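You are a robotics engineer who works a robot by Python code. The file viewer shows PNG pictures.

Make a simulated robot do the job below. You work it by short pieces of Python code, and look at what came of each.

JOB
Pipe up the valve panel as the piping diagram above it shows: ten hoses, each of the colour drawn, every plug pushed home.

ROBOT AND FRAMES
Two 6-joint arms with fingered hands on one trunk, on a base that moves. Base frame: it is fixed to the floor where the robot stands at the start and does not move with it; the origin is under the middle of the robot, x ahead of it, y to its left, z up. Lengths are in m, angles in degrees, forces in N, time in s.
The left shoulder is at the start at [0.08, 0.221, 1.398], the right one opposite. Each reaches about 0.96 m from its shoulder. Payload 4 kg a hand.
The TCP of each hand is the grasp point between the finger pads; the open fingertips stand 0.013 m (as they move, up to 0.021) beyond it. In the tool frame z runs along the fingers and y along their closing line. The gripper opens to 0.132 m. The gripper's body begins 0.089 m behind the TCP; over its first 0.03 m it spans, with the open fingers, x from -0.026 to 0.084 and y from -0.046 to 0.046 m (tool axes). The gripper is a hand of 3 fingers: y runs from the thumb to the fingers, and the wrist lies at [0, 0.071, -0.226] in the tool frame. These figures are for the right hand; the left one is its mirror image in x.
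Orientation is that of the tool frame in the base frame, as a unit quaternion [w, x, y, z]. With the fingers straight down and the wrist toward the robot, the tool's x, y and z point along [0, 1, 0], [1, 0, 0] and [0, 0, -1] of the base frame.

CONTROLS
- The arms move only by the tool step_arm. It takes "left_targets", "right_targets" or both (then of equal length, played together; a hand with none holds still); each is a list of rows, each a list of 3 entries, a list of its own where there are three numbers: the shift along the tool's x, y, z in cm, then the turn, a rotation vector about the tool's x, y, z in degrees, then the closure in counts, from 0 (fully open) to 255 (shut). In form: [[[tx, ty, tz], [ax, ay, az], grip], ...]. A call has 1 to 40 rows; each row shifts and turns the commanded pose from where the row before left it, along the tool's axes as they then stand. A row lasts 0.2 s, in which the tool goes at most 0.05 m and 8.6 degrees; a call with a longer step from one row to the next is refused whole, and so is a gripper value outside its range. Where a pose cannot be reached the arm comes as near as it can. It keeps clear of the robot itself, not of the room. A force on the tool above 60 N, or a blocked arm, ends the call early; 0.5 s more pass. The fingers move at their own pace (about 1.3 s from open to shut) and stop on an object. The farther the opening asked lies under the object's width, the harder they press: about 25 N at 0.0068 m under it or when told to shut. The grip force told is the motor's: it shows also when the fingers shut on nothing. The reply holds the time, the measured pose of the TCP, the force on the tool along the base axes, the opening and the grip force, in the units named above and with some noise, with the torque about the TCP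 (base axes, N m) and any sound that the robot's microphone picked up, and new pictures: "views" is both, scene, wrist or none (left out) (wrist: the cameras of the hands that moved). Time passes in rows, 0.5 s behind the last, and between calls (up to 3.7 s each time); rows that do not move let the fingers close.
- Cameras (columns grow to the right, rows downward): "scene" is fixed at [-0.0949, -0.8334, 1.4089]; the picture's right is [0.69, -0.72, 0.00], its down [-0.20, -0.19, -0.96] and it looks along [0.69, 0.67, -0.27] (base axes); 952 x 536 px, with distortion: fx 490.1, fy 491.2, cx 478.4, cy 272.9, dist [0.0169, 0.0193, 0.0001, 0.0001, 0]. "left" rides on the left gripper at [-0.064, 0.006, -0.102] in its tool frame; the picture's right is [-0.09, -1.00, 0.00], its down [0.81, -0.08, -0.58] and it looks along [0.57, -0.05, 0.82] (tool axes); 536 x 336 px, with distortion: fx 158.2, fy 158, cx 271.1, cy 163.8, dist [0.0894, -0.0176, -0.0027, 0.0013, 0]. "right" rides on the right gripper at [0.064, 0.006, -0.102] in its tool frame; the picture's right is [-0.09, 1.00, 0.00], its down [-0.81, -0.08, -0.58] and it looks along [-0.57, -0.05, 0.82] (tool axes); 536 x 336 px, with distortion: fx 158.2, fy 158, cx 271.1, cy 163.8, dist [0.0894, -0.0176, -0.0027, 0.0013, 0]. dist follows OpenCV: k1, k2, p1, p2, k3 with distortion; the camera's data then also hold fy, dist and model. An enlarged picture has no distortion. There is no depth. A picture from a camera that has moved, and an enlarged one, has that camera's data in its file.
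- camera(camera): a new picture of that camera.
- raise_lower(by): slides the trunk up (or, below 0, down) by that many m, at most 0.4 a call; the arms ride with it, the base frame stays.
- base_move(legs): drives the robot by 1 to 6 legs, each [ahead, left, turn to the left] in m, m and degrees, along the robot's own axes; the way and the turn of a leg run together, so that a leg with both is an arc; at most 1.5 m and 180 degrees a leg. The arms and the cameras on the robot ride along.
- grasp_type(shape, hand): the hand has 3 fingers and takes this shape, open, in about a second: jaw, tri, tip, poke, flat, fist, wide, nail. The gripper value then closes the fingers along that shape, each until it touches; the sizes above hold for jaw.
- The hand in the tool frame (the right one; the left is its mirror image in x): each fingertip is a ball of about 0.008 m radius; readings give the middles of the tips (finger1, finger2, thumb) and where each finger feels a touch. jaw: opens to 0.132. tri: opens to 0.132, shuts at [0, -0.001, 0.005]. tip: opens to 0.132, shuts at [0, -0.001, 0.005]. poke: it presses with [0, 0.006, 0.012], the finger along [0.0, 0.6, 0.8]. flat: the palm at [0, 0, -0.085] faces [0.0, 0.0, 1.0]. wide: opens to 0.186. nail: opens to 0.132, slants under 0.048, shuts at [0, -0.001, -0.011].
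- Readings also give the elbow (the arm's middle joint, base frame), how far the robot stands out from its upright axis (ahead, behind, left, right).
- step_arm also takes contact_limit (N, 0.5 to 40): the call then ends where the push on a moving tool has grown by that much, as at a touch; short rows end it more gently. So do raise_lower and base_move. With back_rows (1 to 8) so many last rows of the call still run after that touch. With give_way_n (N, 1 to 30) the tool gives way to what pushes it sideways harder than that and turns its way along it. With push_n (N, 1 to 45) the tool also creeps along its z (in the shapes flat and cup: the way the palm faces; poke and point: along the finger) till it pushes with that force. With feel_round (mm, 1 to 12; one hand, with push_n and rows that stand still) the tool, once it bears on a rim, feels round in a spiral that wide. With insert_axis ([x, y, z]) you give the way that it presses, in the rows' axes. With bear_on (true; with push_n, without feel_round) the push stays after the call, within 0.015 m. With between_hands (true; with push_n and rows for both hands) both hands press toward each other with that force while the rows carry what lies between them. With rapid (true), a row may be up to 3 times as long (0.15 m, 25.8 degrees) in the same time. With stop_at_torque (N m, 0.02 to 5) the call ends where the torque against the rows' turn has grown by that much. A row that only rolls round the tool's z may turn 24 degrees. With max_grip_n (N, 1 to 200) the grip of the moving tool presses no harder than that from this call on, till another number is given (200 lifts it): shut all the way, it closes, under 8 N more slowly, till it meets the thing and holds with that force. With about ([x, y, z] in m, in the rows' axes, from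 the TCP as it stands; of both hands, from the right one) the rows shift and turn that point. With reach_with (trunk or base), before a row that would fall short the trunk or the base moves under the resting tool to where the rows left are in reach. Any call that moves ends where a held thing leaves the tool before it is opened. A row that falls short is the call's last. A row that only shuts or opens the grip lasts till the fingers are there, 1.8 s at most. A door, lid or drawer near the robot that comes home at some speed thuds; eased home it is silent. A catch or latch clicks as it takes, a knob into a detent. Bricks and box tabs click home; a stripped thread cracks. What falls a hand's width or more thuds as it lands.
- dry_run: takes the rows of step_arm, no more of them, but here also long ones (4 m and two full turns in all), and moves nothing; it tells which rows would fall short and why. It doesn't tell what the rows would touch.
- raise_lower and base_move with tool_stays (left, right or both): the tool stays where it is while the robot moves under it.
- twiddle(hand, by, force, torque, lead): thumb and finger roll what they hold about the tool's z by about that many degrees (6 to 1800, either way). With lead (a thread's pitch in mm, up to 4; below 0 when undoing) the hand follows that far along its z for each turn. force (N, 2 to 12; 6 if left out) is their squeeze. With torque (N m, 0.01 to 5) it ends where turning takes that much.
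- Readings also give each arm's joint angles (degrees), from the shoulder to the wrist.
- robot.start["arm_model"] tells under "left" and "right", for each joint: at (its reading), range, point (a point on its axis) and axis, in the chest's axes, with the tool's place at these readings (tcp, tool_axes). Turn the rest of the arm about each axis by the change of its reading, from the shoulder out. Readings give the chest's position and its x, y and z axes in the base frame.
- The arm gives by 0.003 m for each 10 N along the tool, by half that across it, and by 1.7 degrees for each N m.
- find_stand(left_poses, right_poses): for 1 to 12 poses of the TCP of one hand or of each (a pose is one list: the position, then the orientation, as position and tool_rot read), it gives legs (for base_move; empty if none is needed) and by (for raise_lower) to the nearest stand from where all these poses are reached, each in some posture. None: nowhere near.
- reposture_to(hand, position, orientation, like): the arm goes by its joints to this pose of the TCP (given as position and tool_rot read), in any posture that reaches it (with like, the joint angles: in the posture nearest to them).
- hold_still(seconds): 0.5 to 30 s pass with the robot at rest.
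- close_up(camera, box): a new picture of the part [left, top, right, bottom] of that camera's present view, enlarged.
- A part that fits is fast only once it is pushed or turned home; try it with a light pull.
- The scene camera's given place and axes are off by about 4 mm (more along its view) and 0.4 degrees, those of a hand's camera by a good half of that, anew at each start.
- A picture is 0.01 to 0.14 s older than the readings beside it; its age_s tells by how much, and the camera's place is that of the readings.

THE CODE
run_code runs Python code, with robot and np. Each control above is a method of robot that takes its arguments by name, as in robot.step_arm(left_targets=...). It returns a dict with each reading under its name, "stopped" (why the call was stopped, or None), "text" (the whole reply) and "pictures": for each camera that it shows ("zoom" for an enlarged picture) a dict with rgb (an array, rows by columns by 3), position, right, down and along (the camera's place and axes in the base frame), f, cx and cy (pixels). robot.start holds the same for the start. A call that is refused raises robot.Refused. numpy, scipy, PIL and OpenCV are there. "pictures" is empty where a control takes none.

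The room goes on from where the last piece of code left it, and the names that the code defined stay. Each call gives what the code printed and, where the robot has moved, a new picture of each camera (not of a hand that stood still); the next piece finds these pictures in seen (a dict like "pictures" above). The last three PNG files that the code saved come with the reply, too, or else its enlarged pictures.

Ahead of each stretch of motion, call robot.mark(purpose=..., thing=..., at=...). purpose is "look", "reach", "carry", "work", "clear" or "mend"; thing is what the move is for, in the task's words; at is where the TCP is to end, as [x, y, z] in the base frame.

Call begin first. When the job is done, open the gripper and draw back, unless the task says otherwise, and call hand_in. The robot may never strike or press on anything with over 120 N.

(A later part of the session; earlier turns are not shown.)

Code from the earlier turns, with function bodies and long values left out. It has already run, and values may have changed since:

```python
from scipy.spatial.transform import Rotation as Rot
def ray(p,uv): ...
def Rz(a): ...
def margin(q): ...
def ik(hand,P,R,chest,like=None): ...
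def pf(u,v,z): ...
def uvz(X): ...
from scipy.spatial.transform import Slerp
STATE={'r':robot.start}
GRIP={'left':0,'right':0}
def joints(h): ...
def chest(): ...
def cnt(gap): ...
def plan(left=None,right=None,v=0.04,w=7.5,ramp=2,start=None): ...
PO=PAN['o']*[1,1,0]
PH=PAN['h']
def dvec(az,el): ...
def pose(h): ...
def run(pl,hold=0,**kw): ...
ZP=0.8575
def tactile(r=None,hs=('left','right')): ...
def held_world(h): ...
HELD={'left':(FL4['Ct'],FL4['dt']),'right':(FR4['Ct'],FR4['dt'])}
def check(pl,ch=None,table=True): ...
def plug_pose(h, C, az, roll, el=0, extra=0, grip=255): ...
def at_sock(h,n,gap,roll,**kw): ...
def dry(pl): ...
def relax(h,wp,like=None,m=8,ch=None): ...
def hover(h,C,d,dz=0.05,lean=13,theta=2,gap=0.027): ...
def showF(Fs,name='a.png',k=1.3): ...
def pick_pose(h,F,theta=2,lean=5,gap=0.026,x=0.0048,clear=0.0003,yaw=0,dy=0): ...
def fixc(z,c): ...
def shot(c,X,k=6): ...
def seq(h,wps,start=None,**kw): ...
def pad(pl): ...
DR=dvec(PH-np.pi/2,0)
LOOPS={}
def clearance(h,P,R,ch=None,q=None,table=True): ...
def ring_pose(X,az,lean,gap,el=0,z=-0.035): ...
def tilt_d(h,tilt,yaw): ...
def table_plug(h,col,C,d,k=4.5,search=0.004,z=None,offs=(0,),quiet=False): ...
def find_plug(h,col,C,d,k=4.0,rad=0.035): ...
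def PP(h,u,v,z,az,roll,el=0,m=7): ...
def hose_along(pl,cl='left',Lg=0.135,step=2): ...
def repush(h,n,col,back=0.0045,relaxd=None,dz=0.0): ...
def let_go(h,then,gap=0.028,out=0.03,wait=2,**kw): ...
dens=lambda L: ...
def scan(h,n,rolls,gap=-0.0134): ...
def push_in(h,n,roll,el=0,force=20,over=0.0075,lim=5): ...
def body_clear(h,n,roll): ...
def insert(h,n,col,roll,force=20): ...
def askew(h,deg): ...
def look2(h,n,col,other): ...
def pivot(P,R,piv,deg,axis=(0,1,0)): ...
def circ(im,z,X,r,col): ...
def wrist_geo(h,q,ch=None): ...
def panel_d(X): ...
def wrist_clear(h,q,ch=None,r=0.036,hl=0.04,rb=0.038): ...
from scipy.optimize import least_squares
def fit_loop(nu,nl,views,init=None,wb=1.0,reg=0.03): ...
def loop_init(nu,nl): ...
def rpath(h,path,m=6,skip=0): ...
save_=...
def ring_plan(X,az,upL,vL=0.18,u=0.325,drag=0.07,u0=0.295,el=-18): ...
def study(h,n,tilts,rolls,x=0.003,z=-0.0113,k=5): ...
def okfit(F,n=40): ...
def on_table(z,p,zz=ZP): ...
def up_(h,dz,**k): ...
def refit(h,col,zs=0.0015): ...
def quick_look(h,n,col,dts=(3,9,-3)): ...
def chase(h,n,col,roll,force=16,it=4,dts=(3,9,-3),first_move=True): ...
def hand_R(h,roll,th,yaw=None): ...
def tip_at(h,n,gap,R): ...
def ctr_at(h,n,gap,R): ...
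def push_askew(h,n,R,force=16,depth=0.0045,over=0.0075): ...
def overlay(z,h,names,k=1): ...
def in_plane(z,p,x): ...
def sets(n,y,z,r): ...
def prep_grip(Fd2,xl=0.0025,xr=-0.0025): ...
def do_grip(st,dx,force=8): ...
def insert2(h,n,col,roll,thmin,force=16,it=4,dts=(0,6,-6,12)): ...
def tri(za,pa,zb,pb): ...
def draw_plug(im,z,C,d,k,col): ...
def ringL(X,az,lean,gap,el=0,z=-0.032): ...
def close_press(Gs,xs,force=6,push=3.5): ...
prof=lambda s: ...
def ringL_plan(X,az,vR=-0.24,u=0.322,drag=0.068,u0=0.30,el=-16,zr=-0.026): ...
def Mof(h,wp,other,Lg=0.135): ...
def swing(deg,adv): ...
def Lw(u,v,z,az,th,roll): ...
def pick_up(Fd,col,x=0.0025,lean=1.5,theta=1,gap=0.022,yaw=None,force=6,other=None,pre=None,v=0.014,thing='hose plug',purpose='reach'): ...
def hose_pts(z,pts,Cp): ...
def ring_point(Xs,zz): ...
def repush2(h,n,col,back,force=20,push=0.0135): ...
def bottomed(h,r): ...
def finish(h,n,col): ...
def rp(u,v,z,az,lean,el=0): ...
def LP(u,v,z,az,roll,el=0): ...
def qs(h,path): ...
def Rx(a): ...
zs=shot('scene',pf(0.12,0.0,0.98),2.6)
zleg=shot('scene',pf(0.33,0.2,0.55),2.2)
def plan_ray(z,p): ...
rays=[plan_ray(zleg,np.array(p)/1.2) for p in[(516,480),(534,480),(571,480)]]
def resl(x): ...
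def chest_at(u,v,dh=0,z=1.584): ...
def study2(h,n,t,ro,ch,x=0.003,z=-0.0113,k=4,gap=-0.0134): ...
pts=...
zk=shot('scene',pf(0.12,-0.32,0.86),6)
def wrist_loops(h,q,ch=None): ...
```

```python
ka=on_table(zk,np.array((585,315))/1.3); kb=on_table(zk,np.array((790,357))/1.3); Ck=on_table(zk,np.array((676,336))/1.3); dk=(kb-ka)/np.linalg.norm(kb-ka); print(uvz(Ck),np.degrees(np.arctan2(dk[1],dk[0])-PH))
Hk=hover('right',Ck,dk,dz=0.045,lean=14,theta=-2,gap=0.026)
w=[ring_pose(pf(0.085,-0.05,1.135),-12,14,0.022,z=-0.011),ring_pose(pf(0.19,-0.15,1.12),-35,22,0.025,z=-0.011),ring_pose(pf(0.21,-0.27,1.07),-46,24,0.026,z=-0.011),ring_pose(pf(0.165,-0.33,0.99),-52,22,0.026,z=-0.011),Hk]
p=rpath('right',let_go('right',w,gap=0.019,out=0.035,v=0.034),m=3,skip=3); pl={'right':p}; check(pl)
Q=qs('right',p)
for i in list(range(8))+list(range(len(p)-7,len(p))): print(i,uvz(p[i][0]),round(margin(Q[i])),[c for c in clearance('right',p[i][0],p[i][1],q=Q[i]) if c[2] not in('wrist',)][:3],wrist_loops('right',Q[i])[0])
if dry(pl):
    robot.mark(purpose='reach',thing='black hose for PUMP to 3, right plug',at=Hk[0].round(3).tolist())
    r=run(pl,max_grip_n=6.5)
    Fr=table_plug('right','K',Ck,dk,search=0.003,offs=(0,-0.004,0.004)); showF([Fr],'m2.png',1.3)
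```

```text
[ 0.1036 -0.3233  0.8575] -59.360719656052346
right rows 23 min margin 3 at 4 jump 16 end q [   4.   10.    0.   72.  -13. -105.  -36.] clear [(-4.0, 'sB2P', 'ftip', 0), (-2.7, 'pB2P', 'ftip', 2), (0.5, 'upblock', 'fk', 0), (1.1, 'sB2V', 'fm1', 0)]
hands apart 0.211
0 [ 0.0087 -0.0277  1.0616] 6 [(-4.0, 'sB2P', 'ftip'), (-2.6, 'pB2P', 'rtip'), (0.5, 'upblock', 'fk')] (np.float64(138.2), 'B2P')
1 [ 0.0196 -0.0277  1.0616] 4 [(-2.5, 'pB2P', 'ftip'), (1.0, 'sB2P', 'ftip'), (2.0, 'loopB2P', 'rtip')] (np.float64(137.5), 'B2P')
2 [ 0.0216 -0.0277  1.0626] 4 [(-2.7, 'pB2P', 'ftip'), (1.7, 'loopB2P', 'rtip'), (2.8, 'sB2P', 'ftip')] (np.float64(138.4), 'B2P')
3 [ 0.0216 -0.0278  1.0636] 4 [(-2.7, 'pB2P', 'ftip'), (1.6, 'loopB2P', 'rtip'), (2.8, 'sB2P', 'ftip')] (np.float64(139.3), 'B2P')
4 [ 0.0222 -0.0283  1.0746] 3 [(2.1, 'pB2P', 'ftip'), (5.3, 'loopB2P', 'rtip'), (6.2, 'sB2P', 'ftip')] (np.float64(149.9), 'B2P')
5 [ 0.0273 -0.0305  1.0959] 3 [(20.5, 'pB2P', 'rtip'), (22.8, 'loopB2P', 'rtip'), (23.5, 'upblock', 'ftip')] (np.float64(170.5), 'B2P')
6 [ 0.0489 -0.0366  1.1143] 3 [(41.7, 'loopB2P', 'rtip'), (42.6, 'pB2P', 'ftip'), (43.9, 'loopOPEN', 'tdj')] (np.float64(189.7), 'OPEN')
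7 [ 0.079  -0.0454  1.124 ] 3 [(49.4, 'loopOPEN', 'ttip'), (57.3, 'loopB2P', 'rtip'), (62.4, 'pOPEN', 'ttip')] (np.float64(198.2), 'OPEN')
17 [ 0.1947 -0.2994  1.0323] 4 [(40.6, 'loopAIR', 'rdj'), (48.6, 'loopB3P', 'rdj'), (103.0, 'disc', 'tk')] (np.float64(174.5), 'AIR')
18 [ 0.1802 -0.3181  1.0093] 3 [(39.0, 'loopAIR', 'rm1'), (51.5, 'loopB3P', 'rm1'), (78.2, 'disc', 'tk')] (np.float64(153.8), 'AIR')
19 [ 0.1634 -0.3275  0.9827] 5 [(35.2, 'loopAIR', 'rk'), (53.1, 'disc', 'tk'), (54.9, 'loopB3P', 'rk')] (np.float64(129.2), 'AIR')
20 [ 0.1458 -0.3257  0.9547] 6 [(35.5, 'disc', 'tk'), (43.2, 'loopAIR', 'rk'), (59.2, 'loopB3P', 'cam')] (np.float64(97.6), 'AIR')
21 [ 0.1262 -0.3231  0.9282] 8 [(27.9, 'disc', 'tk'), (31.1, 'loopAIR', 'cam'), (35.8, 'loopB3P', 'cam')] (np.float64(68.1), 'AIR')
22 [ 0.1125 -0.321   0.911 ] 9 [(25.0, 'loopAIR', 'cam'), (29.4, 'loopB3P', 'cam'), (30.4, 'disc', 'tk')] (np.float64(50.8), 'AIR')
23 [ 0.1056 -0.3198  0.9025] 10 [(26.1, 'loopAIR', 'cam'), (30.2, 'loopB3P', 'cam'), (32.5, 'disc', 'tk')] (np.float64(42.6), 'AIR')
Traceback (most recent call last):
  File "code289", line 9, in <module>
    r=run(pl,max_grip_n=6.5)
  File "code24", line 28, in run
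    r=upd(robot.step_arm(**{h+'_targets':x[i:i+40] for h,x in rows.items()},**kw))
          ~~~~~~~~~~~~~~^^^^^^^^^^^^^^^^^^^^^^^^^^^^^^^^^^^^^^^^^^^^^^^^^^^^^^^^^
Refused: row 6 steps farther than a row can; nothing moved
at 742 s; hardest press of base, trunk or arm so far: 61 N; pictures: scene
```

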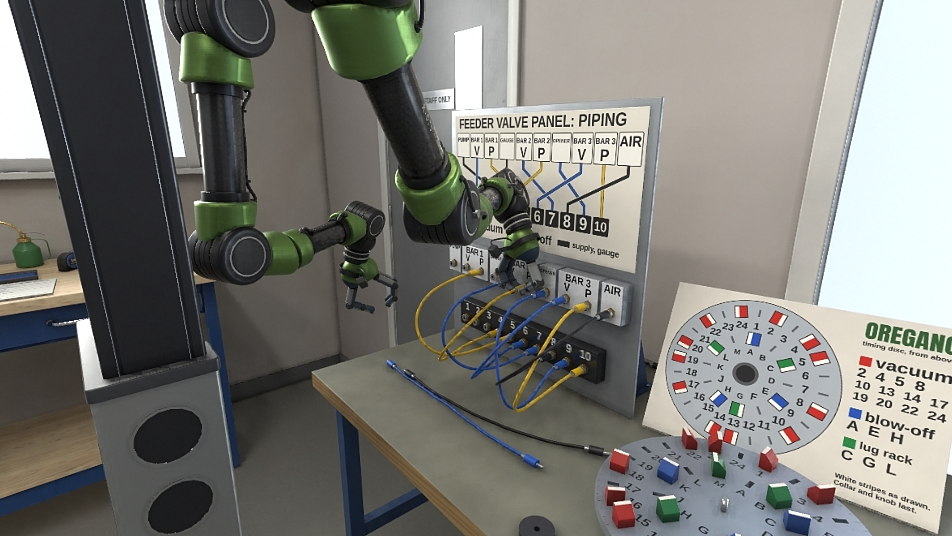

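```python
def maxstep(p): return max(np.degrees(Rot.from_matrix(a_[1].T@b_[1]).magnitude()) for a_,b_ in zip(p,p[1:])),max(np.linalg.norm(a_[0]-b_[0]) for a_,b_ in zip(p,p[1:]))
w2=[relax('right',x_,m=5) for x_ in w]
p=rpath('right',let_go('right',w2,gap=0.019,out=0.035,v=0.034,w=6.5),m=2.5,skip=3); pl={'right':p}; check(pl); print(maxstep(p))
if maxstep(p)[0]<8.5 and dry(pl):
    robot.mark(purpose='reach',thing='black hose for PUMP to 3, right plug',at=Hk[0].round(3).tolist())
    r=run(pl,max_grip_n=6.5)
    Fr=table_plug('right','K',Ck,dk,search=0.003,offs=(0,-0.004,0.004)); showF([Fr],'m2.png',1.3)
```

```text
right rows 25 min margin 2 at 4 jump 11 end q [   4.   10.    0.   72.  -13. -105.  -36.] clear [(-4.0, 'sB2P', 'ftip', 0), (-2.7, 'pB2P', 'ftip', 2), (0.5, 'upblock', 'fk', 0), (1.1, 'sB2V', 'fm1', 0)]
hands apart 0.211
(np.float64(6.330985146266738), np.float64(0.033111808631616176))
t 748.0 stopped None chest z 1.5842 ['hardest press of base, trunk or arm so far: 61 N']
  right uvz [ 0.1075 -0.3192  0.9024] F [-0.5, 0.1, -0.9] M [0.0, -0.01, 0.02] gap 0.025 gf 0.0 q [4, 8, 0, 75, -14, -105, -36]
  err right [-1.8  0.9 -0.1] mm 0.27 deg
right table plug [ 0.1036 -0.3226  0.8574] az -61.3 moved [ 0.1  0.7 -0.1] tool [-6.4 -9.4 43.8] [84] rms 0.72
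at 748 s; hardest press of base, trunk or arm so far: 61 N; pictures: scene, right, m2.png
```

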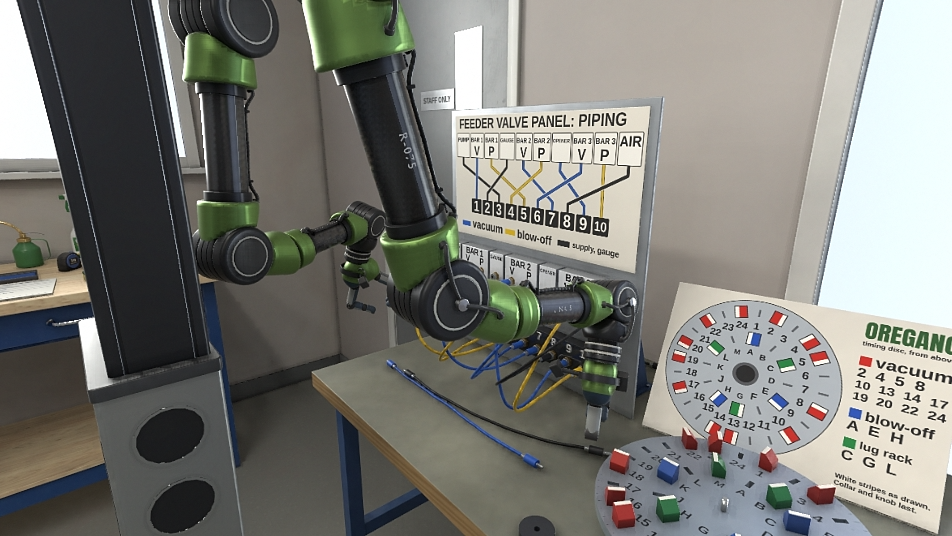

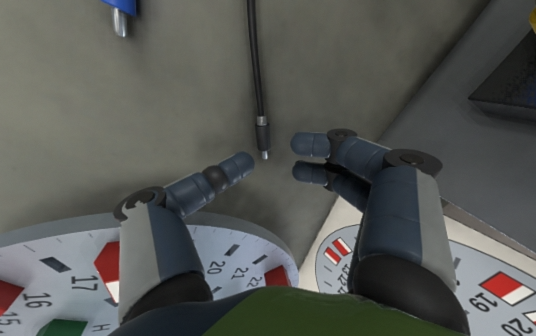

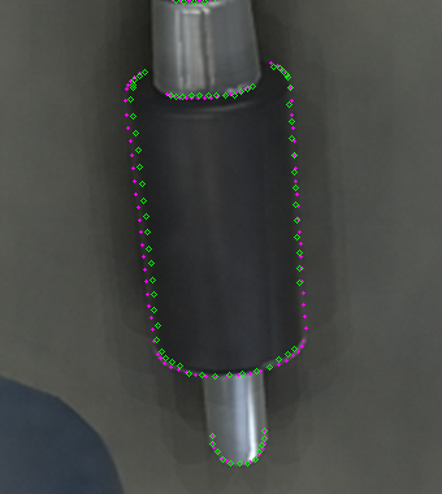

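```python
e=pick_pose('right',Fr,theta=-2,lean=10,gap=0.021,x=0.002); q=ik('right',e[0],e[1],chest(),joints('right')); print(wrist_clear('right',q)[:2],wrist_loops('right',q))
if wrist_clear('right',q)[0][0]>8:
    ok=pick_up({'right':Fr},'K',x=0.002,lean=10,theta=-2,gap=0.021,thing='black hose for PUMP to 3, right plug'); print(ok)
```

```text
[(np.float64(15.3), 'pAIR', 'wcyl'), (np.float64(39.6), 'sAIR', 'wcyl')] [(np.float64(17.6), 'AIR'), (np.float64(57.1), 'B3P')]
right rows 6 min margin 10 at 0 jump 5 end q [  3.  16.   0.  55. -14. -98. -31.] clear [(0.6, 'loopAIR', 'wrist', 5), (3.3, 'table', 'ttip', 5), (9.3, 'pAIR', 'wrist', 5), (29.2, 'loopB3P', 'cam', 0)]
hands apart 0.480
t 749.5 stopped None chest z 1.5843 ['hardest press of base, trunk or arm so far: 61 N']
  right uvz [ 0.103  -0.32    0.8521] F [0.0, -0.3, 0.7] M [-0.04, 0.01, 0.02] gap 0.0213 gf 0.0 q [3, 15, 0, 57, -14, -98, -31]
  err right [ 0.5 -0.   0.1] mm 0.52 deg
right table plug [ 0.1034 -0.3226  0.8574] az -61.1 moved [ 0.2 -0.1  0. ] tool [-1.9 -0.6 -5.6] [73] rms 0.90
t 751.3 stopped None chest z 1.584 ['left_mean force: [0.13, -0.26, 0.13]', 'right_mean force: [-0.39, -0.32, 2.74]', 'hardest press of base, trunk or arm so far: 61 N']
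  right uvz [ 0.1038 -0.3203  0.8505] F [0.5, 0.5, 0.8] M [0.04, 0.0, 0.0] gap 0.0111 gf 5.9 q [3, 15, 0, 56, -14, -98, -31]
  right gf 5.9 gap 0.0111 touch [[0.0106, 0.0069, -0.0078], [-0.0119, 0.0078, -0.0089], [-0.0009, -0.0075, -0.0113]]
[[[0.0118, 0.0134, -0.0109], [-0.012, 0.0124, -0.0114], [0.0003, -0.0129, -0.0137]]]
right [-2.6  0.3 -6.6] tilt -3.4 yaw 0.3 rms 0.62 [59]
True
at 751 s; hardest press of base, trunk or arm so far: 61 N; pictures: scene, right, m2.png
```

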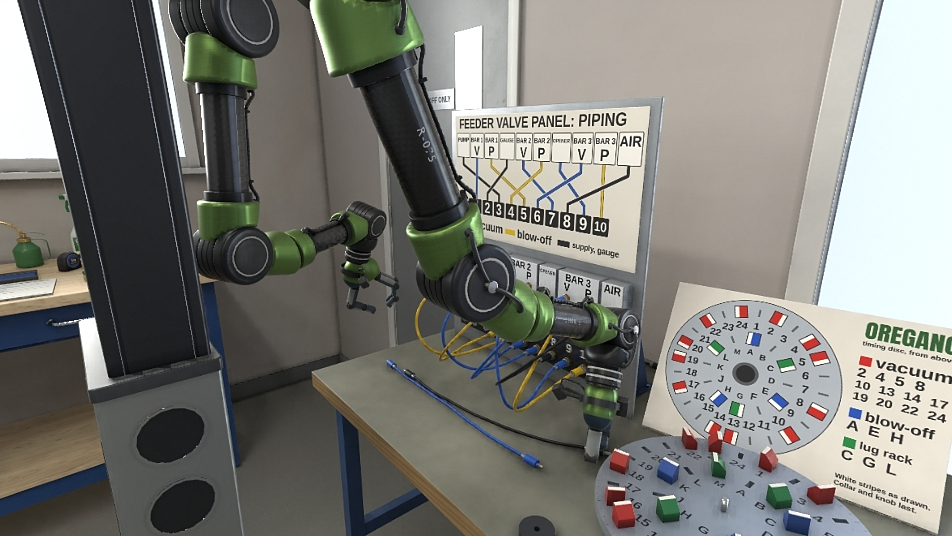

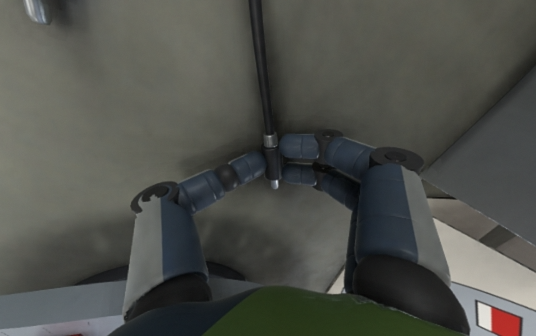

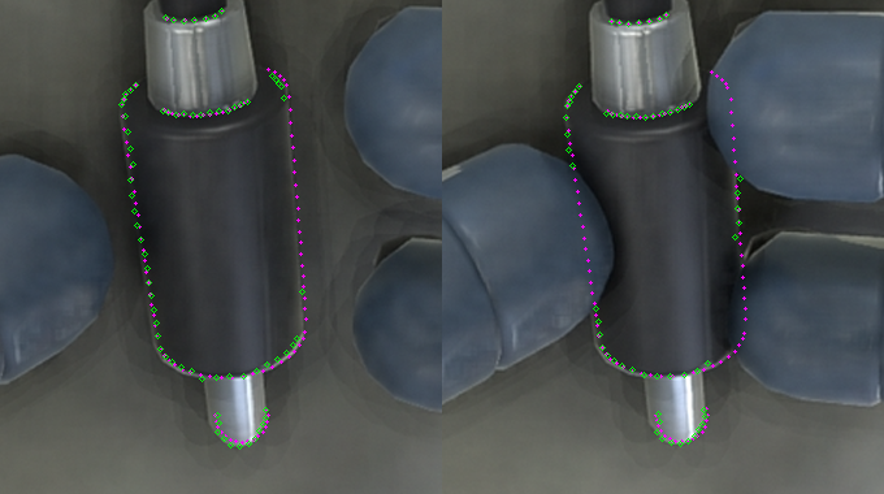

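```python
def RP(u,v,z,az,roll,el=0): return plug_pose('right',pf(u,v,z),az,roll,el=el)
Cn=pf(0.315,-0.305,ZP); dn=dvec(PH+np.radians(-100),0)
e=pick_pose('right',dict(C=Cn,d=dn),theta=1,lean=3,gap=0.022,x=0.002,clear=0.0022)
wr=[RP(0.118,-0.323,0.868,-63,12,2),RP(0.17,-0.325,0.888,-72,14,6),RP(0.24,-0.32,0.893,-86,12,7),RP(0.30,-0.308,0.878,-97,6,4),(e[0],e[1],255)]
p=rpath('right',seq('right',wr,v=0.026,ramp=1),m=3)+[(e[0],e[1],cnt(0.022))]; pl={'right':p}; check(pl); print(maxstep(p))
Q=qs('right',p); print([wrist_loops('right',q_)[0][0] for q_ in Q])
if dry(pl):
    robot.mark(purpose='carry',thing='black hose, right plug to the front strip',at=e[0].round(3).tolist())
    r=run(pl)
    Fr=table_plug('right','K',Cn,dn,search=0.003,offs=(0,-0.003,0.003)); showF([Fr],'m2.png',1.3)
```

```text
right rows 11 min margin 3 at 8 jump 10 end q [   4.  -14.    0.   88.    3. -111.    7.] clear [(1.7, 'table', 'ttip', 0), (2.3, 'loopAIR', 'wrist', 0), (10.5, 'pAIR', 'wrist', 0), (17.9, 'loopB3P', 'cam', 3)]
hands apart 0.436
(np.float64(5.380644683541672), np.float64(0.025857005232479243))
[np.float64(19.7), np.float64(21.6), np.float64(24.9), np.float64(34.7), np.float64(45.9), np.float64(57.1), np.float64(68.5), np.float64(76.6), np.float64(81.7), np.float64(78.9), np.float64(73.4), np.float64(73.4)]
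t 755.1 stopped None chest z 1.5846 ['hardest press of base, trunk or arm so far: 61 N']
  right uvz [ 0.3139 -0.3024  0.8495] F [-0.4, -0.3, 0.1] M [-0.01, 0.01, 0.0] gap 0.0218 gf 0.0 q [3, -14, 0, 88, 3, -110, 7]
  err right [ 0.3  0.8 -1.8] mm 0.40 deg
right table plug [ 0.316  -0.3039  0.8574] az -114.1 moved [-0.9  1.2 -0.1] tool [-2.1 -1.4 -8. ] [88] rms 0.64
at 755 s; hardest press of base, trunk or arm so far: 61 N; pictures: scene, right, m2.png
```

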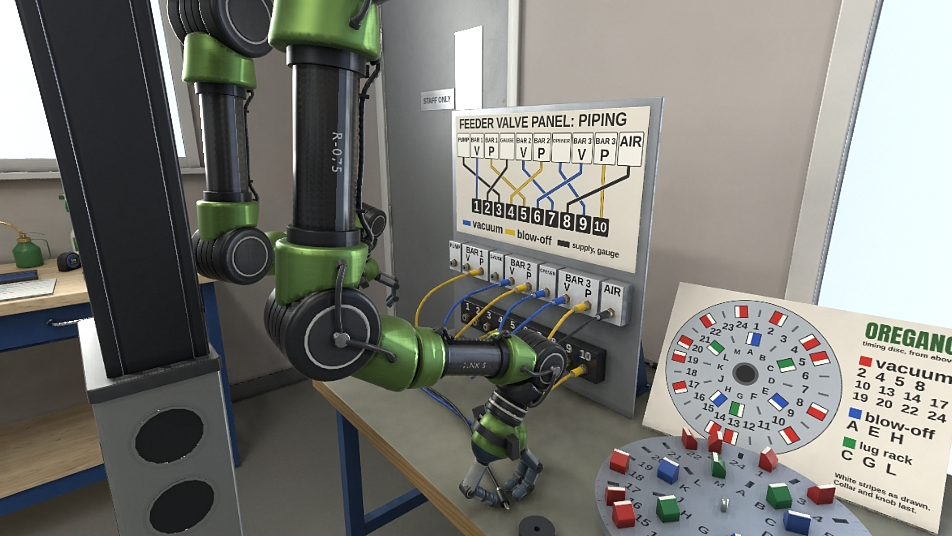

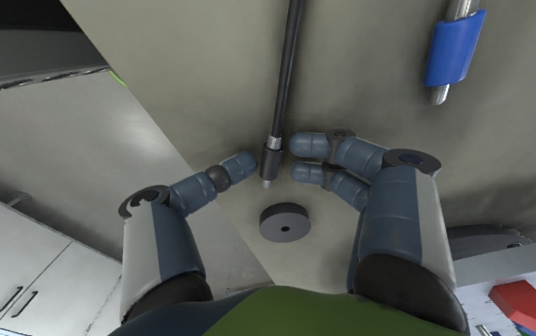

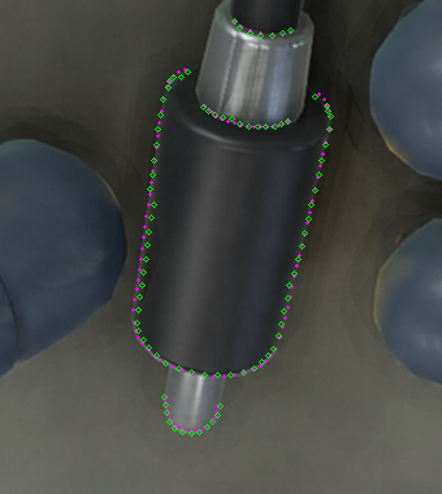

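```python
e=pick_pose('right',Fr,theta=1,lean=3,gap=0.022,x=0.002,clear=0.0008,yaw=3)
robot.mark(purpose='reach',thing='black hose, right plug',at=e[0].round(3).tolist())
r=run(plan(right=[e],v=0.01,w=7,ramp=0))
Fr=table_plug('right','K',Fr['C'],Fr['d'],search=0.002)
ok=okfit(Fr) and close_press({'right':Fr},{'right':-0.002},force=6); G=refit('right','K'); showF([Fr,G],'m3.png',1.0); print(ok)
if ok and max(t[2] for t in STATE['r']['right_touch'])<-0.0078:
    upR=plug_pose('right',pf(0.372,-0.305,0.985),-110,35,el=25)
    wr=[RP(0.319,-0.304,0.875,-111,7,5),RP(0.34,-0.304,0.925,-110,21,15),upR]
    pr=rpath('right',seq('right',wr,v=0.022,ramp=1),m=4)
    HLr=ringL(pf(0.305,-0.10,1.0),58,24,0.055,el=-12)
    pL=rpath('left',seq('left',[relax('left',ringL(pf(0.29,0.22,1.02),64,26,0.035,el=-4),m=5),relax('left',ringL(pf(0.32,0.06,1.025),62,26,0.05,el=-10),m=5),HLr],v=0.034),m=3)
    pl=pad({'left':pL,'right':[pr[0]]*max(0,len(pL)-len(pr))+pr}); check(pl); print(maxstep(pL))
    if dry(pl):
        robot.mark(purpose='carry',thing='black hose, right plug',at=upR[0].round(3).tolist())
        r=run(pl); tactile(hs=['right'])
        za=shot('left',pf(0.285,-0.10,0.89),1.6); save_(za,'m1.png',2)
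        zs=shot('scene',pf(0.27,-0.08,0.91),2.4); save_(zs,'m2.png',1.3)
```

```text
t 755.9 stopped None chest z 1.5845 ['hardest press of base, trunk or arm so far: 61 N']
  right uvz [ 0.3145 -0.3027  0.8498] F [-0.3, -0.3, 0.9] M [0.01, 0.0, -0.02] gap 0.0229 gf 0.1 q [6, -14, 0, 88, 9, -110, 16]
  err right [ 0.1 -0.3 -0.1] mm 0.25 deg
right table plug [ 0.3159 -0.3053  0.8574] az -114.2 moved [-0.  -1.4  0. ] tool [-3.   0.  -7.6] [88] rms 0.89
t 758.7 stopped None chest z 1.5846 ['left_mean force: [0.2, -0.05, 0.1]', 'right_mean force: [-0.22, 0.13, 2.27]', 'hardest press of base, trunk or arm so far: 61 N']
  right uvz [ 0.3144 -0.3028  0.8483] F [-0.6, -0.5, 3.3] M [0.01, -0.03, -0.01] gap 0.0108 gf 6.4 q [6, -14, 0, 88, 9, -110, 15]
  right gf 6.4 gap 0.0108 touch [[0.0102, 0.0063, -0.0106], [-0.0112, 0.0063, -0.011], [0.0009, -0.0082, -0.0114]]
[[[0.0113, 0.0125, -0.0108], [-0.0122, 0.012, -0.0116], [-0.0004, -0.0141, -0.0133]]]
right [-3.2  0.1 -8.4] tilt -0.3 yaw -2.0 rms 0.50 [62]
True
left rows 15 min margin 5 at 6 jump 9 end q [ -42.  -11.    0.  106.   15. -109.   11.] clear [(60.7, 'loopB2V', 'fm1', 11), (61.3, 'loopB3V', 'fdj', 15), (70.8, 'loopOPEN', 'fk', 15), (72.6, 'loopB1P', 'fdj', 6)]
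right rows 15 min margin 5 at 0 jump 8 end q [ -40.  -34.    0.  118.   -9. -109.   58.] clear [(1.5, 'table', 'ttip', 0), (55.2, 'disc', 'fk', 0), (70.2, 'loopB3P', 'cam', 0), (76.0, 'loopAIR', 'wrist', 0)]
hands apart 0.052
(np.float64(4.247021187610883), np.float64(0.033270611286997445))
t 762.9 stopped None chest z 1.5835 ['hardest press of base, trunk or arm so far: 61 N']
  left uvz [ 0.297  -0.1123  0.9724] F [-0.2, 0.8, 0.5] M [-0.01, 0.04, -0.01] gap 0.0547 gf 0.1 q [-43, -12, 0, 107, 15, -108, 12]
  right uvz [ 0.3676 -0.3074  0.9768] F [0.1, 0.8, -0.4] M [0.02, 0.02, -0.01] gap 0.011 gf 6.4 q [-41, -35, 0, 119, -8, -109, 59]
  err left [ 0.1 -0.3  1. ] mm 0.17 deg
  err right [-0.  -0.8 -0.5] mm 0.20 deg
  right gf 6.4 gap 0.011 touch [[0.01, 0.007, -0.0104], [-0.0117, 0.0064, -0.0111], [0.0003, -0.007, -0.0123]]
at 763 s; hardest press of base, trunk or arm so far: 61 N; pictures: scene, right, left, m3.png, m1.png, m2.png
```

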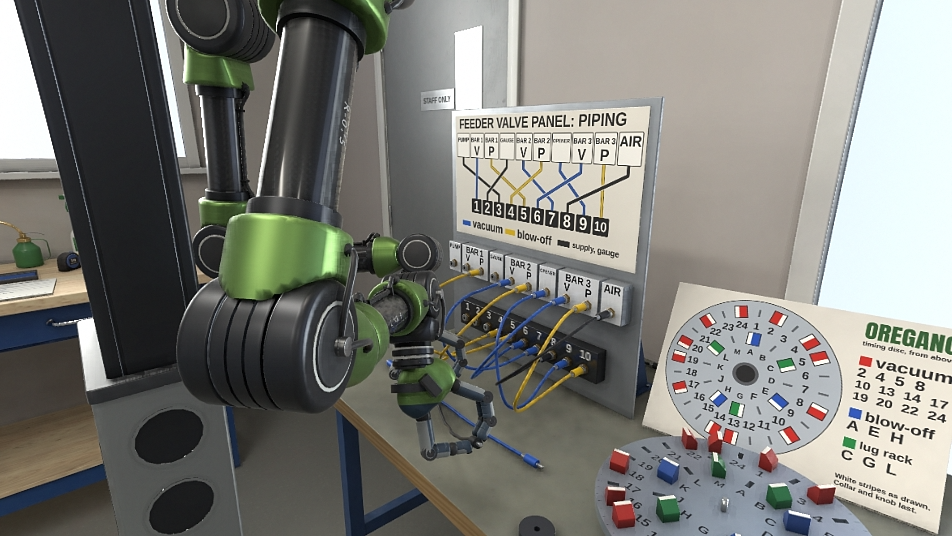

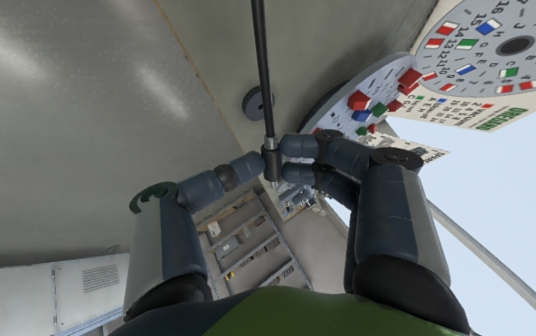

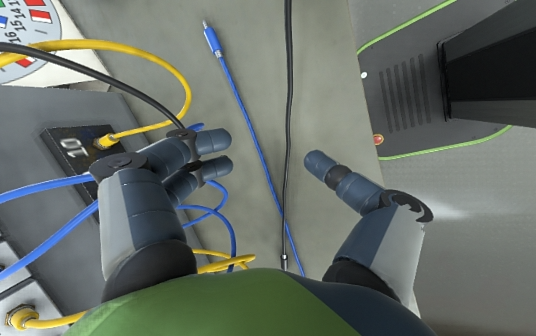

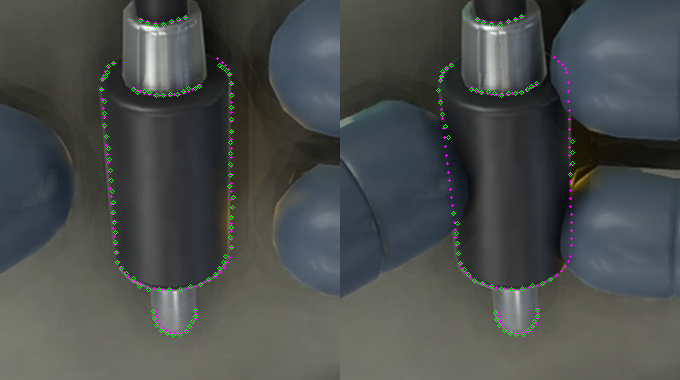

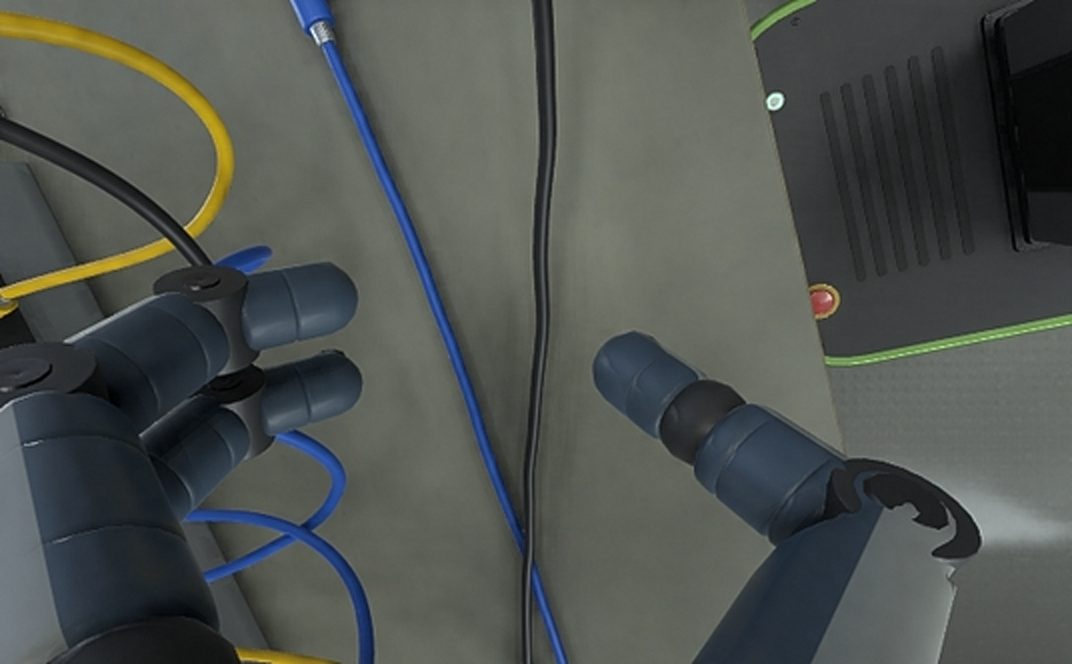

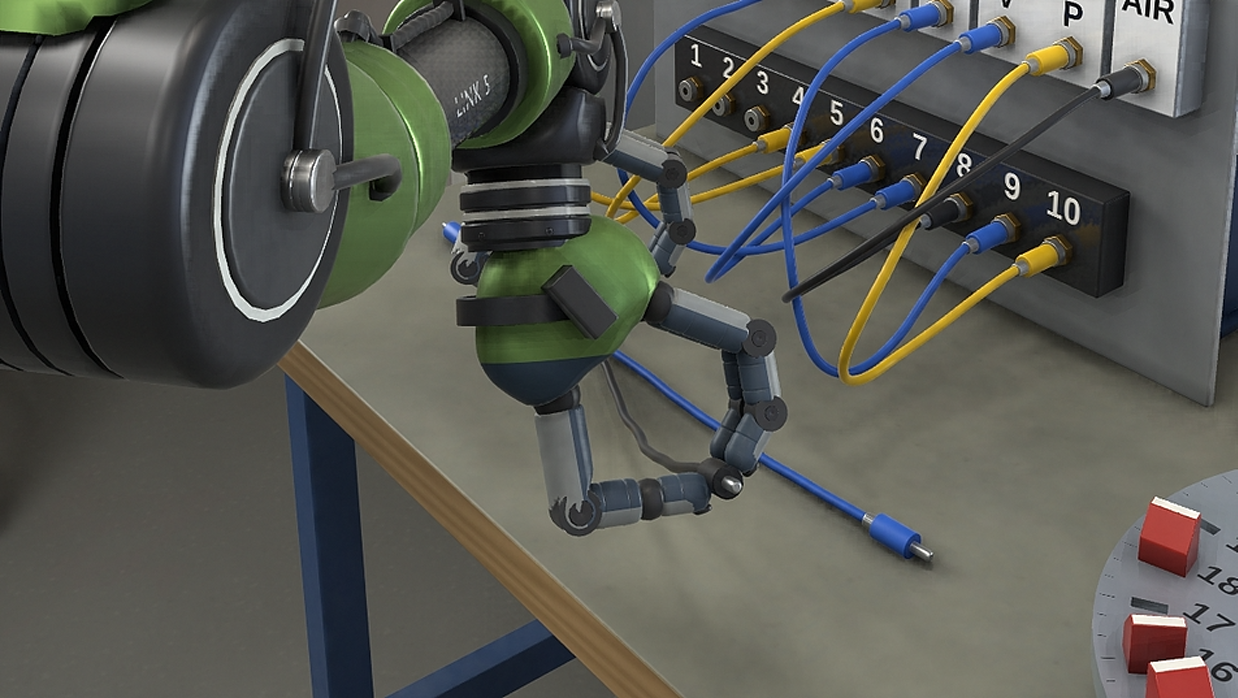

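```python
Cp=held_world('right')[0]
Xs=hose_pts(za,[(542,10),(547,110),(541,220),(542,320),(535,420),(528,520)],Cp)
X,az=ring_point(Xs,0.895)
pl,p2,at,wl=ringL_plan(X,az+5); print(uvz(at[0]))
if dry(pl):
    robot.mark(purpose='reach',thing='black hose, ring round it',at=at[0].round(3).tolist())
    r=run(pl); tactile()
    za=shot('left',X,1.8); save_(za,'m1.png',1.6)
```

```text
[ 0.3227 -0.1917  0.9137] 0.124
[ 0.3128 -0.1696  0.9009] 0.148
[ 0.2956 -0.1386  0.887 ] 0.184
[ 0.2789 -0.1005  0.8742] 0.225
[ 0.2558 -0.0537  0.8635] 0.278
[0.2298 0.0028 0.857 ] 0.34
ring [ 0.306  -0.1572  0.8949] 59.923833317885055
left rows 8 min margin 6 at 0 jump 5 end q [-47.  -3.   0.  81.  21. -90.  17.] clear [(19.2, 'table', 'ttip', 7), (45.9, 'loopAIR', 'fk', 5), (49.5, 'loopB3V', 'fk', 3), (52.1, 'loopOPEN', 'fk', 5)]
right rows 8 min margin 6 at 0 jump 1 end q [ -39.  -34.    0.  119.   -9. -109.   58.] clear [(99.5, 'disc', 'ftip', 0), (120.6, 'table', 'ttip', 0), (140.9, 'loopB3P', 'rk', 0), (146.1, 'loopAIR', 'rk', 0)]
hands apart 0.015
left rows 28 min margin 8 at 21 jump 26 end q [  -3.  -22.    0.  102.   -0. -107.    4.] clear [(6.9, 'table', 'ttip', 18), (41.5, 'loopB3V', 'fk', 4), (42.2, 'loopB2V', 'fk', 7), (50.3, 'loopAIR', 'fk', 2)]
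right rows 28 min margin 6 at 0 jump 5 end q [   1.  -19.    0.   94.   -2. -104.   -0.] clear [(4.9, 'table', 'ttip', 18), (65.9, 'loopB3P', 'rk', 16), (69.5, 'loopAIR', 'wrist', 18), (72.5, 'disc', 'fk', 28)]
hands apart 0.025
[ 0.3    -0.1674  0.8718]
t 767.2 stopped None chest z 1.5835 ['hardest press of base, trunk or arm so far: 61 N']
  left uvz [ 0.3008 -0.1663  0.8713] F [-1.0, 0.1, 0.5] M [0.01, -0.01, 0.01] gap 0.0 gf 7.1 q [-48, -4, 0, 82, 21, -90, 18]
  err left [-0.7  1.1 -0.4] mm 0.36 deg
  left gf 7.1 gap 0.0 touch None
  right gf 6.7 gap 0.011 touch [[0.0106, 0.0062, -0.0104], [-0.0108, 0.0068, -0.0105], [0.0, -0.0066, -0.0122]]
at 767 s; hardest press of base, trunk or arm so far: 61 N; pictures: scene, left, m1.png
```

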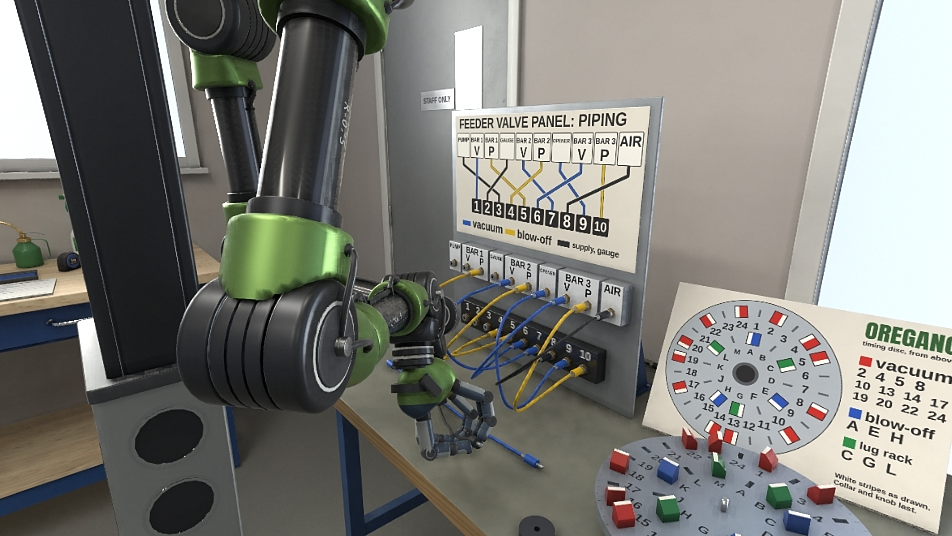

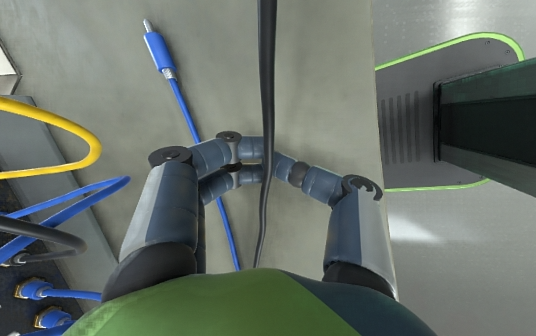

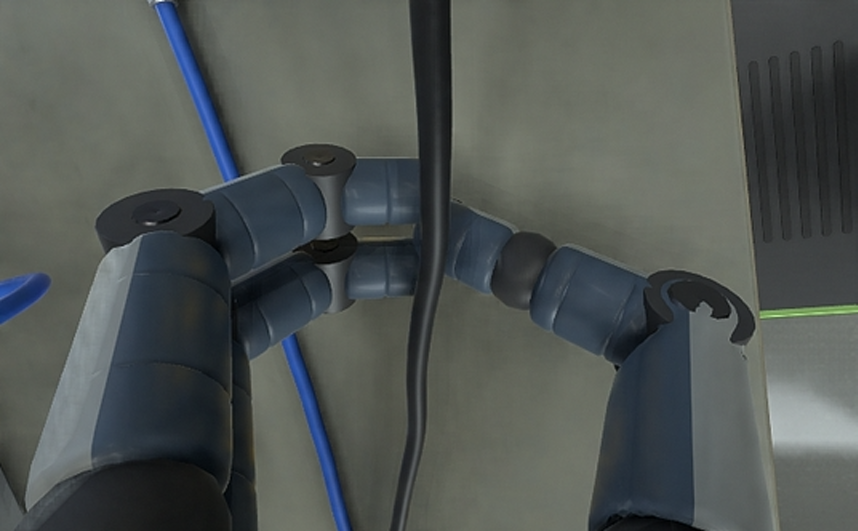

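```python
if dry(p2):
    robot.mark(purpose='carry',thing='black hose, far plug to the front strip',at=wl[-1][0].round(3).tolist())
    r=run(p2); tactile()
    zl=shot('left',pf(0.32,0.18,ZP),2.2); save_(zl,'m1.png',2)
    zs=shot('scene',pf(0.3,0.05,0.88),2.2); save_(zs,'m3.png',1.1)
```

```text
t 773.4 stopped None chest z 1.5817 ['hardest press of base, trunk or arm so far: 61 N']
  left uvz [0.3138 0.146  0.8914] F [-0.2, 0.0, 0.4] M [0.03, 0.0, -0.02] gap 0.0812 gf 0.0 q [-3, -22, 0, 102, 0, -107, 4]
  right uvz [ 0.3213 -0.306   0.8524] F [1.1, 0.4, 1.5] M [0.0, -0.01, 0.03] gap 0.0107 gf 6.1 q [1, -20, 0, 94, -2, -104, 0]
  err left [ 0.8 -0.3  0.6] mm 0.53 deg
  err right [-0.7 -0.9 -1.3] mm 0.24 deg
  left gf 0.0 gap 0.0812 touch None
  right gf 6.1 gap 0.0107 touch [[0.0115, 0.0062, -0.0118], [-0.0121, 0.0064, -0.0051], [0.0, -0.0077, -0.0117]]
at 774 s; hardest press of base, trunk or arm so far: 61 N; pictures: scene, right, left, m1.png, m3.png
```

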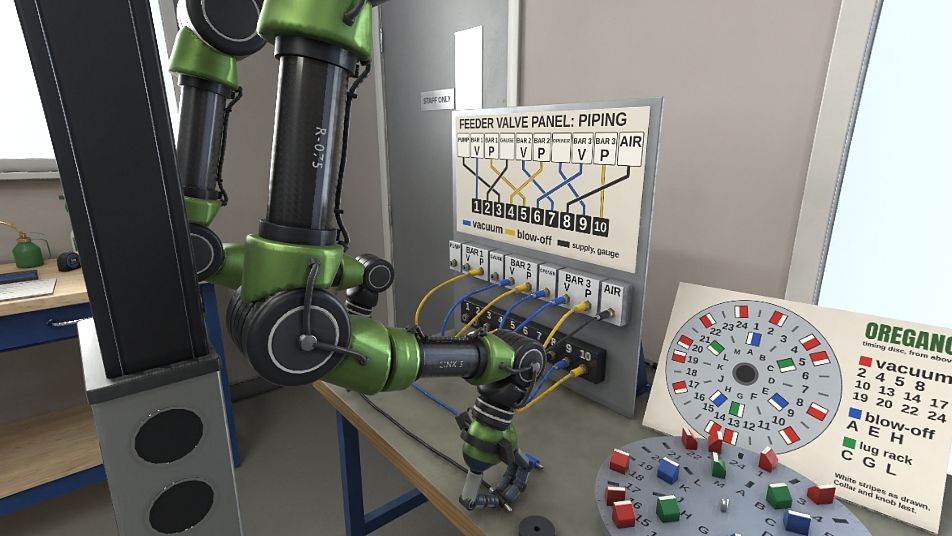

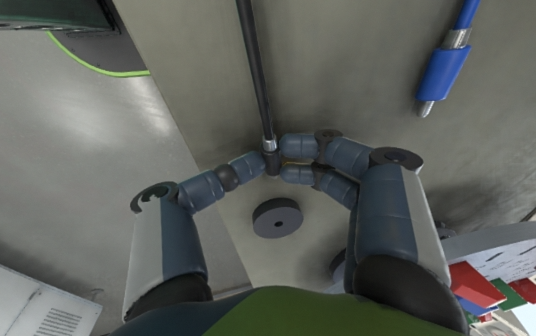

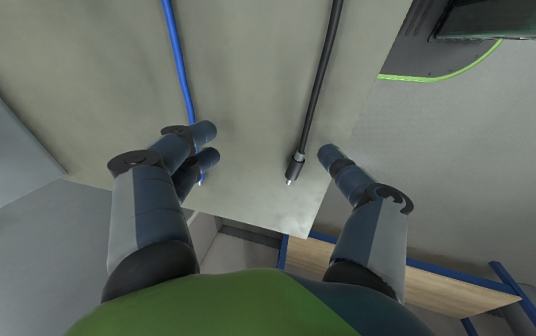

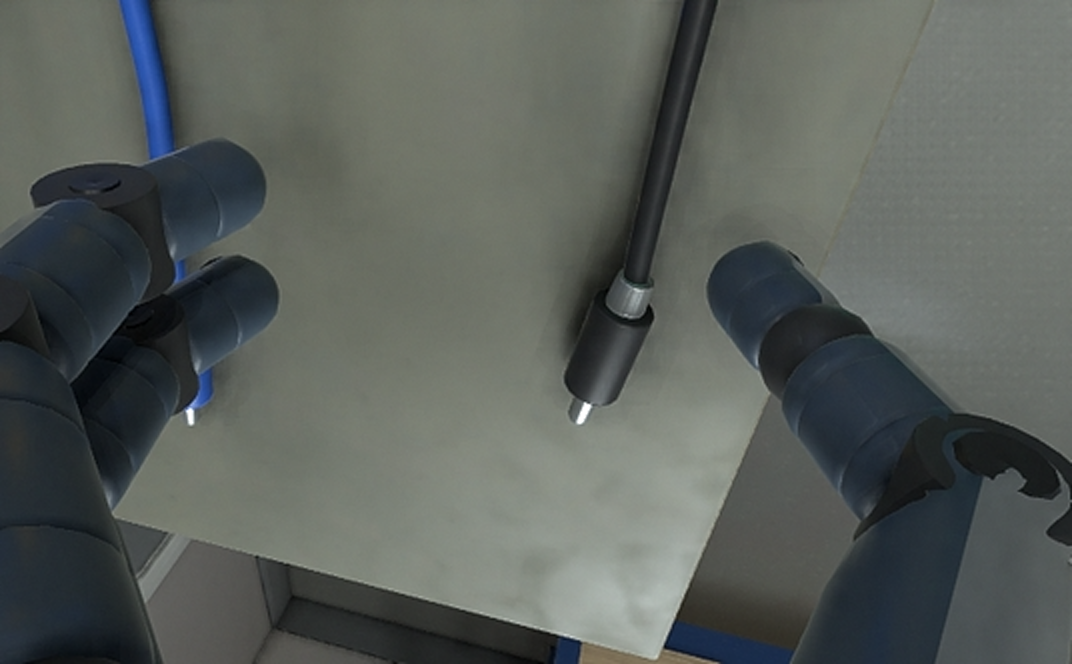

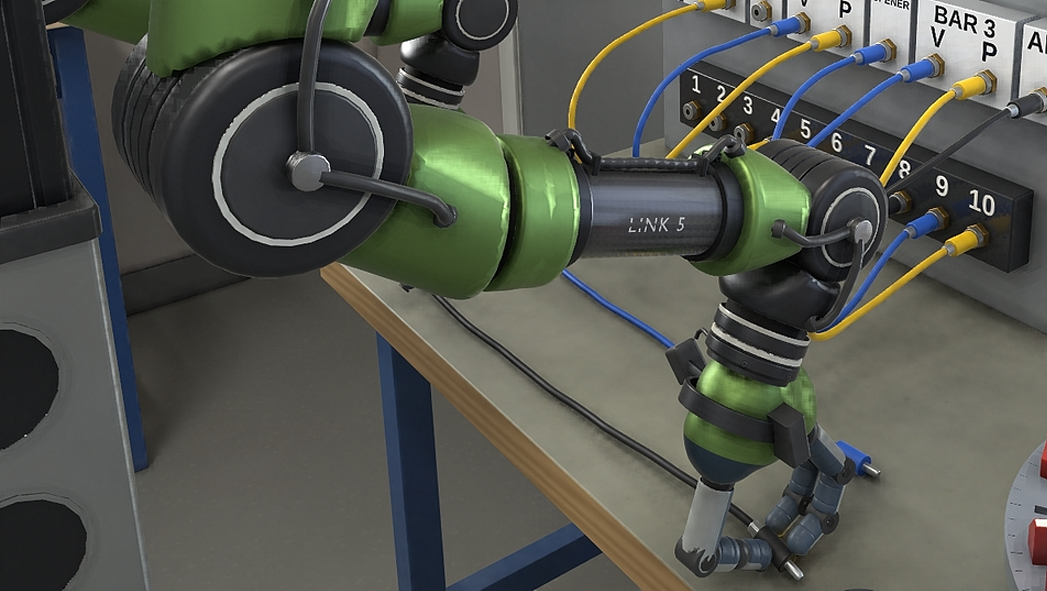

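```python
ka=on_table(zl,np.array((636,282))/2); kb=on_table(zl,np.array((580,418))/2); c_=on_table(zl,np.array((610,350))/2)
Fl=table_plug('left','K',c_,(kb-ka)/np.linalg.norm(kb-ka),search=0.003,offs=(0,-0.003,0.003)); showF([Fl],'m1.png')
if okfit(Fl,60):
    Cr=held_world('right')[0]; Cr[2]=ZP
    eR=pick_pose('right',dict(C=Cr,d=DR),theta=1,lean=3,gap=0.022,x=0.002,clear=0.0012)
    P,R=pose('right'); pr=[(P,R,255),(P,R,cnt(0.022))]; GRIP['right']=cnt(0.022); pr+=seq('right',[eR],v=0.005,w=4,ramp=0)[1:]; GRIP['right']=255
    e=pick_pose('left',Fl,theta=1,lean=3,gap=0.022,x=0.002,clear=0.0006); P,R=pose('left')
    m_=(e[0]+[0,0,0.028],relax('left',(e[0]+[0,0,0.028],Slerp([0,1],Rot.from_matrix([R,e[1]]))(0.8).as_matrix()),m=3)[1],cnt(0.026))
    pL=rpath('left',seq('left',[m_,(e[0]+[0,0,0.012],e[1],e[2]),e],v=0.014,ramp=1),m=2)+[e]
    pl=pad({'left':pL,'right':pr}); check(pl)
    if dry(pl):
        robot.mark(purpose='reach',thing='black hose, both plugs',at=e[0].round(3).tolist())
        r=run(pl)
        Gs={'left':table_plug('left','K',Fl['C'],Fl['d'],search=0.003,offs=(0,-0.003,0.003)),'right':table_plug('right','K',Cr,DR,search=0.003,offs=(0,-0.003,0.003))}; showF(list(Gs.values()),'m2.png')
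```

```text
left table plug [0.3363 0.1808 0.8574] az 81.9 moved [ 1.  -0.7 -0.1] tool [ 33.5 -29.8  29.5] [86] rms 0.54
left rows 8 min margin 3 at 4 jump 4 end q [   4.  -17.    0.   90.   -8. -110.  -12.] clear [(2.9, 'table', 'ttip', 7), (58.8, 'loopB1P', 'rk', 0), (107.4, 'loopB2P', 'rk', 0), (117.0, 'loopB2V', 'wrist', 7)]
right rows 8 min margin 4 at 3 jump 3 end q [   3.  -15.    0.   89.   -3. -111.   -2.] clear [(3.5, 'table', 'ttip', 3), (69.3, 'disc', 'body2', 3), (69.4, 'loopAIR', 'wrist', 3), (71.4, 'loopB3P', 'wrist', 3)]
hands apart 0.278
t 775.7 stopped None chest z 1.5817 ['hardest press of base, trunk or arm so far: 61 N']
  left uvz [0.3359 0.1794 0.8501] F [0.0, 0.2, -0.2] M [-0.02, -0.03, 0.0] gap 0.0217 gf 0.1 q [4, -18, 0, 91, -8, -109, -12]
  right uvz [ 0.3218 -0.3066  0.8506] F [0.3, 0.1, 0.7] M [0.01, -0.01, -0.01] gap 0.0228 gf 0.0 q [2, -15, 0, 89, -2, -110, -2]
  err left [-0.   0.5  0.4] mm 0.52 deg
  err right [0.2 0.4 0.3] mm 0.19 deg
left table plug [0.3359 0.1817 0.8574] az 81.6 moved [ 0.4  0.8 -0. ] tool [ 2.4  0.1 -7.3] [79] rms 0.80
right table plug [ 0.3243 -0.3064  0.8574] az -86.7 moved [-1.4  2.7 -0.1] tool [ 0.1 -2.1 -7. ] [86] rms 0.76
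at 776 s; hardest press of base, trunk or arm so far: 61 N; pictures: scene, right, left, m1.png, m2.png
```

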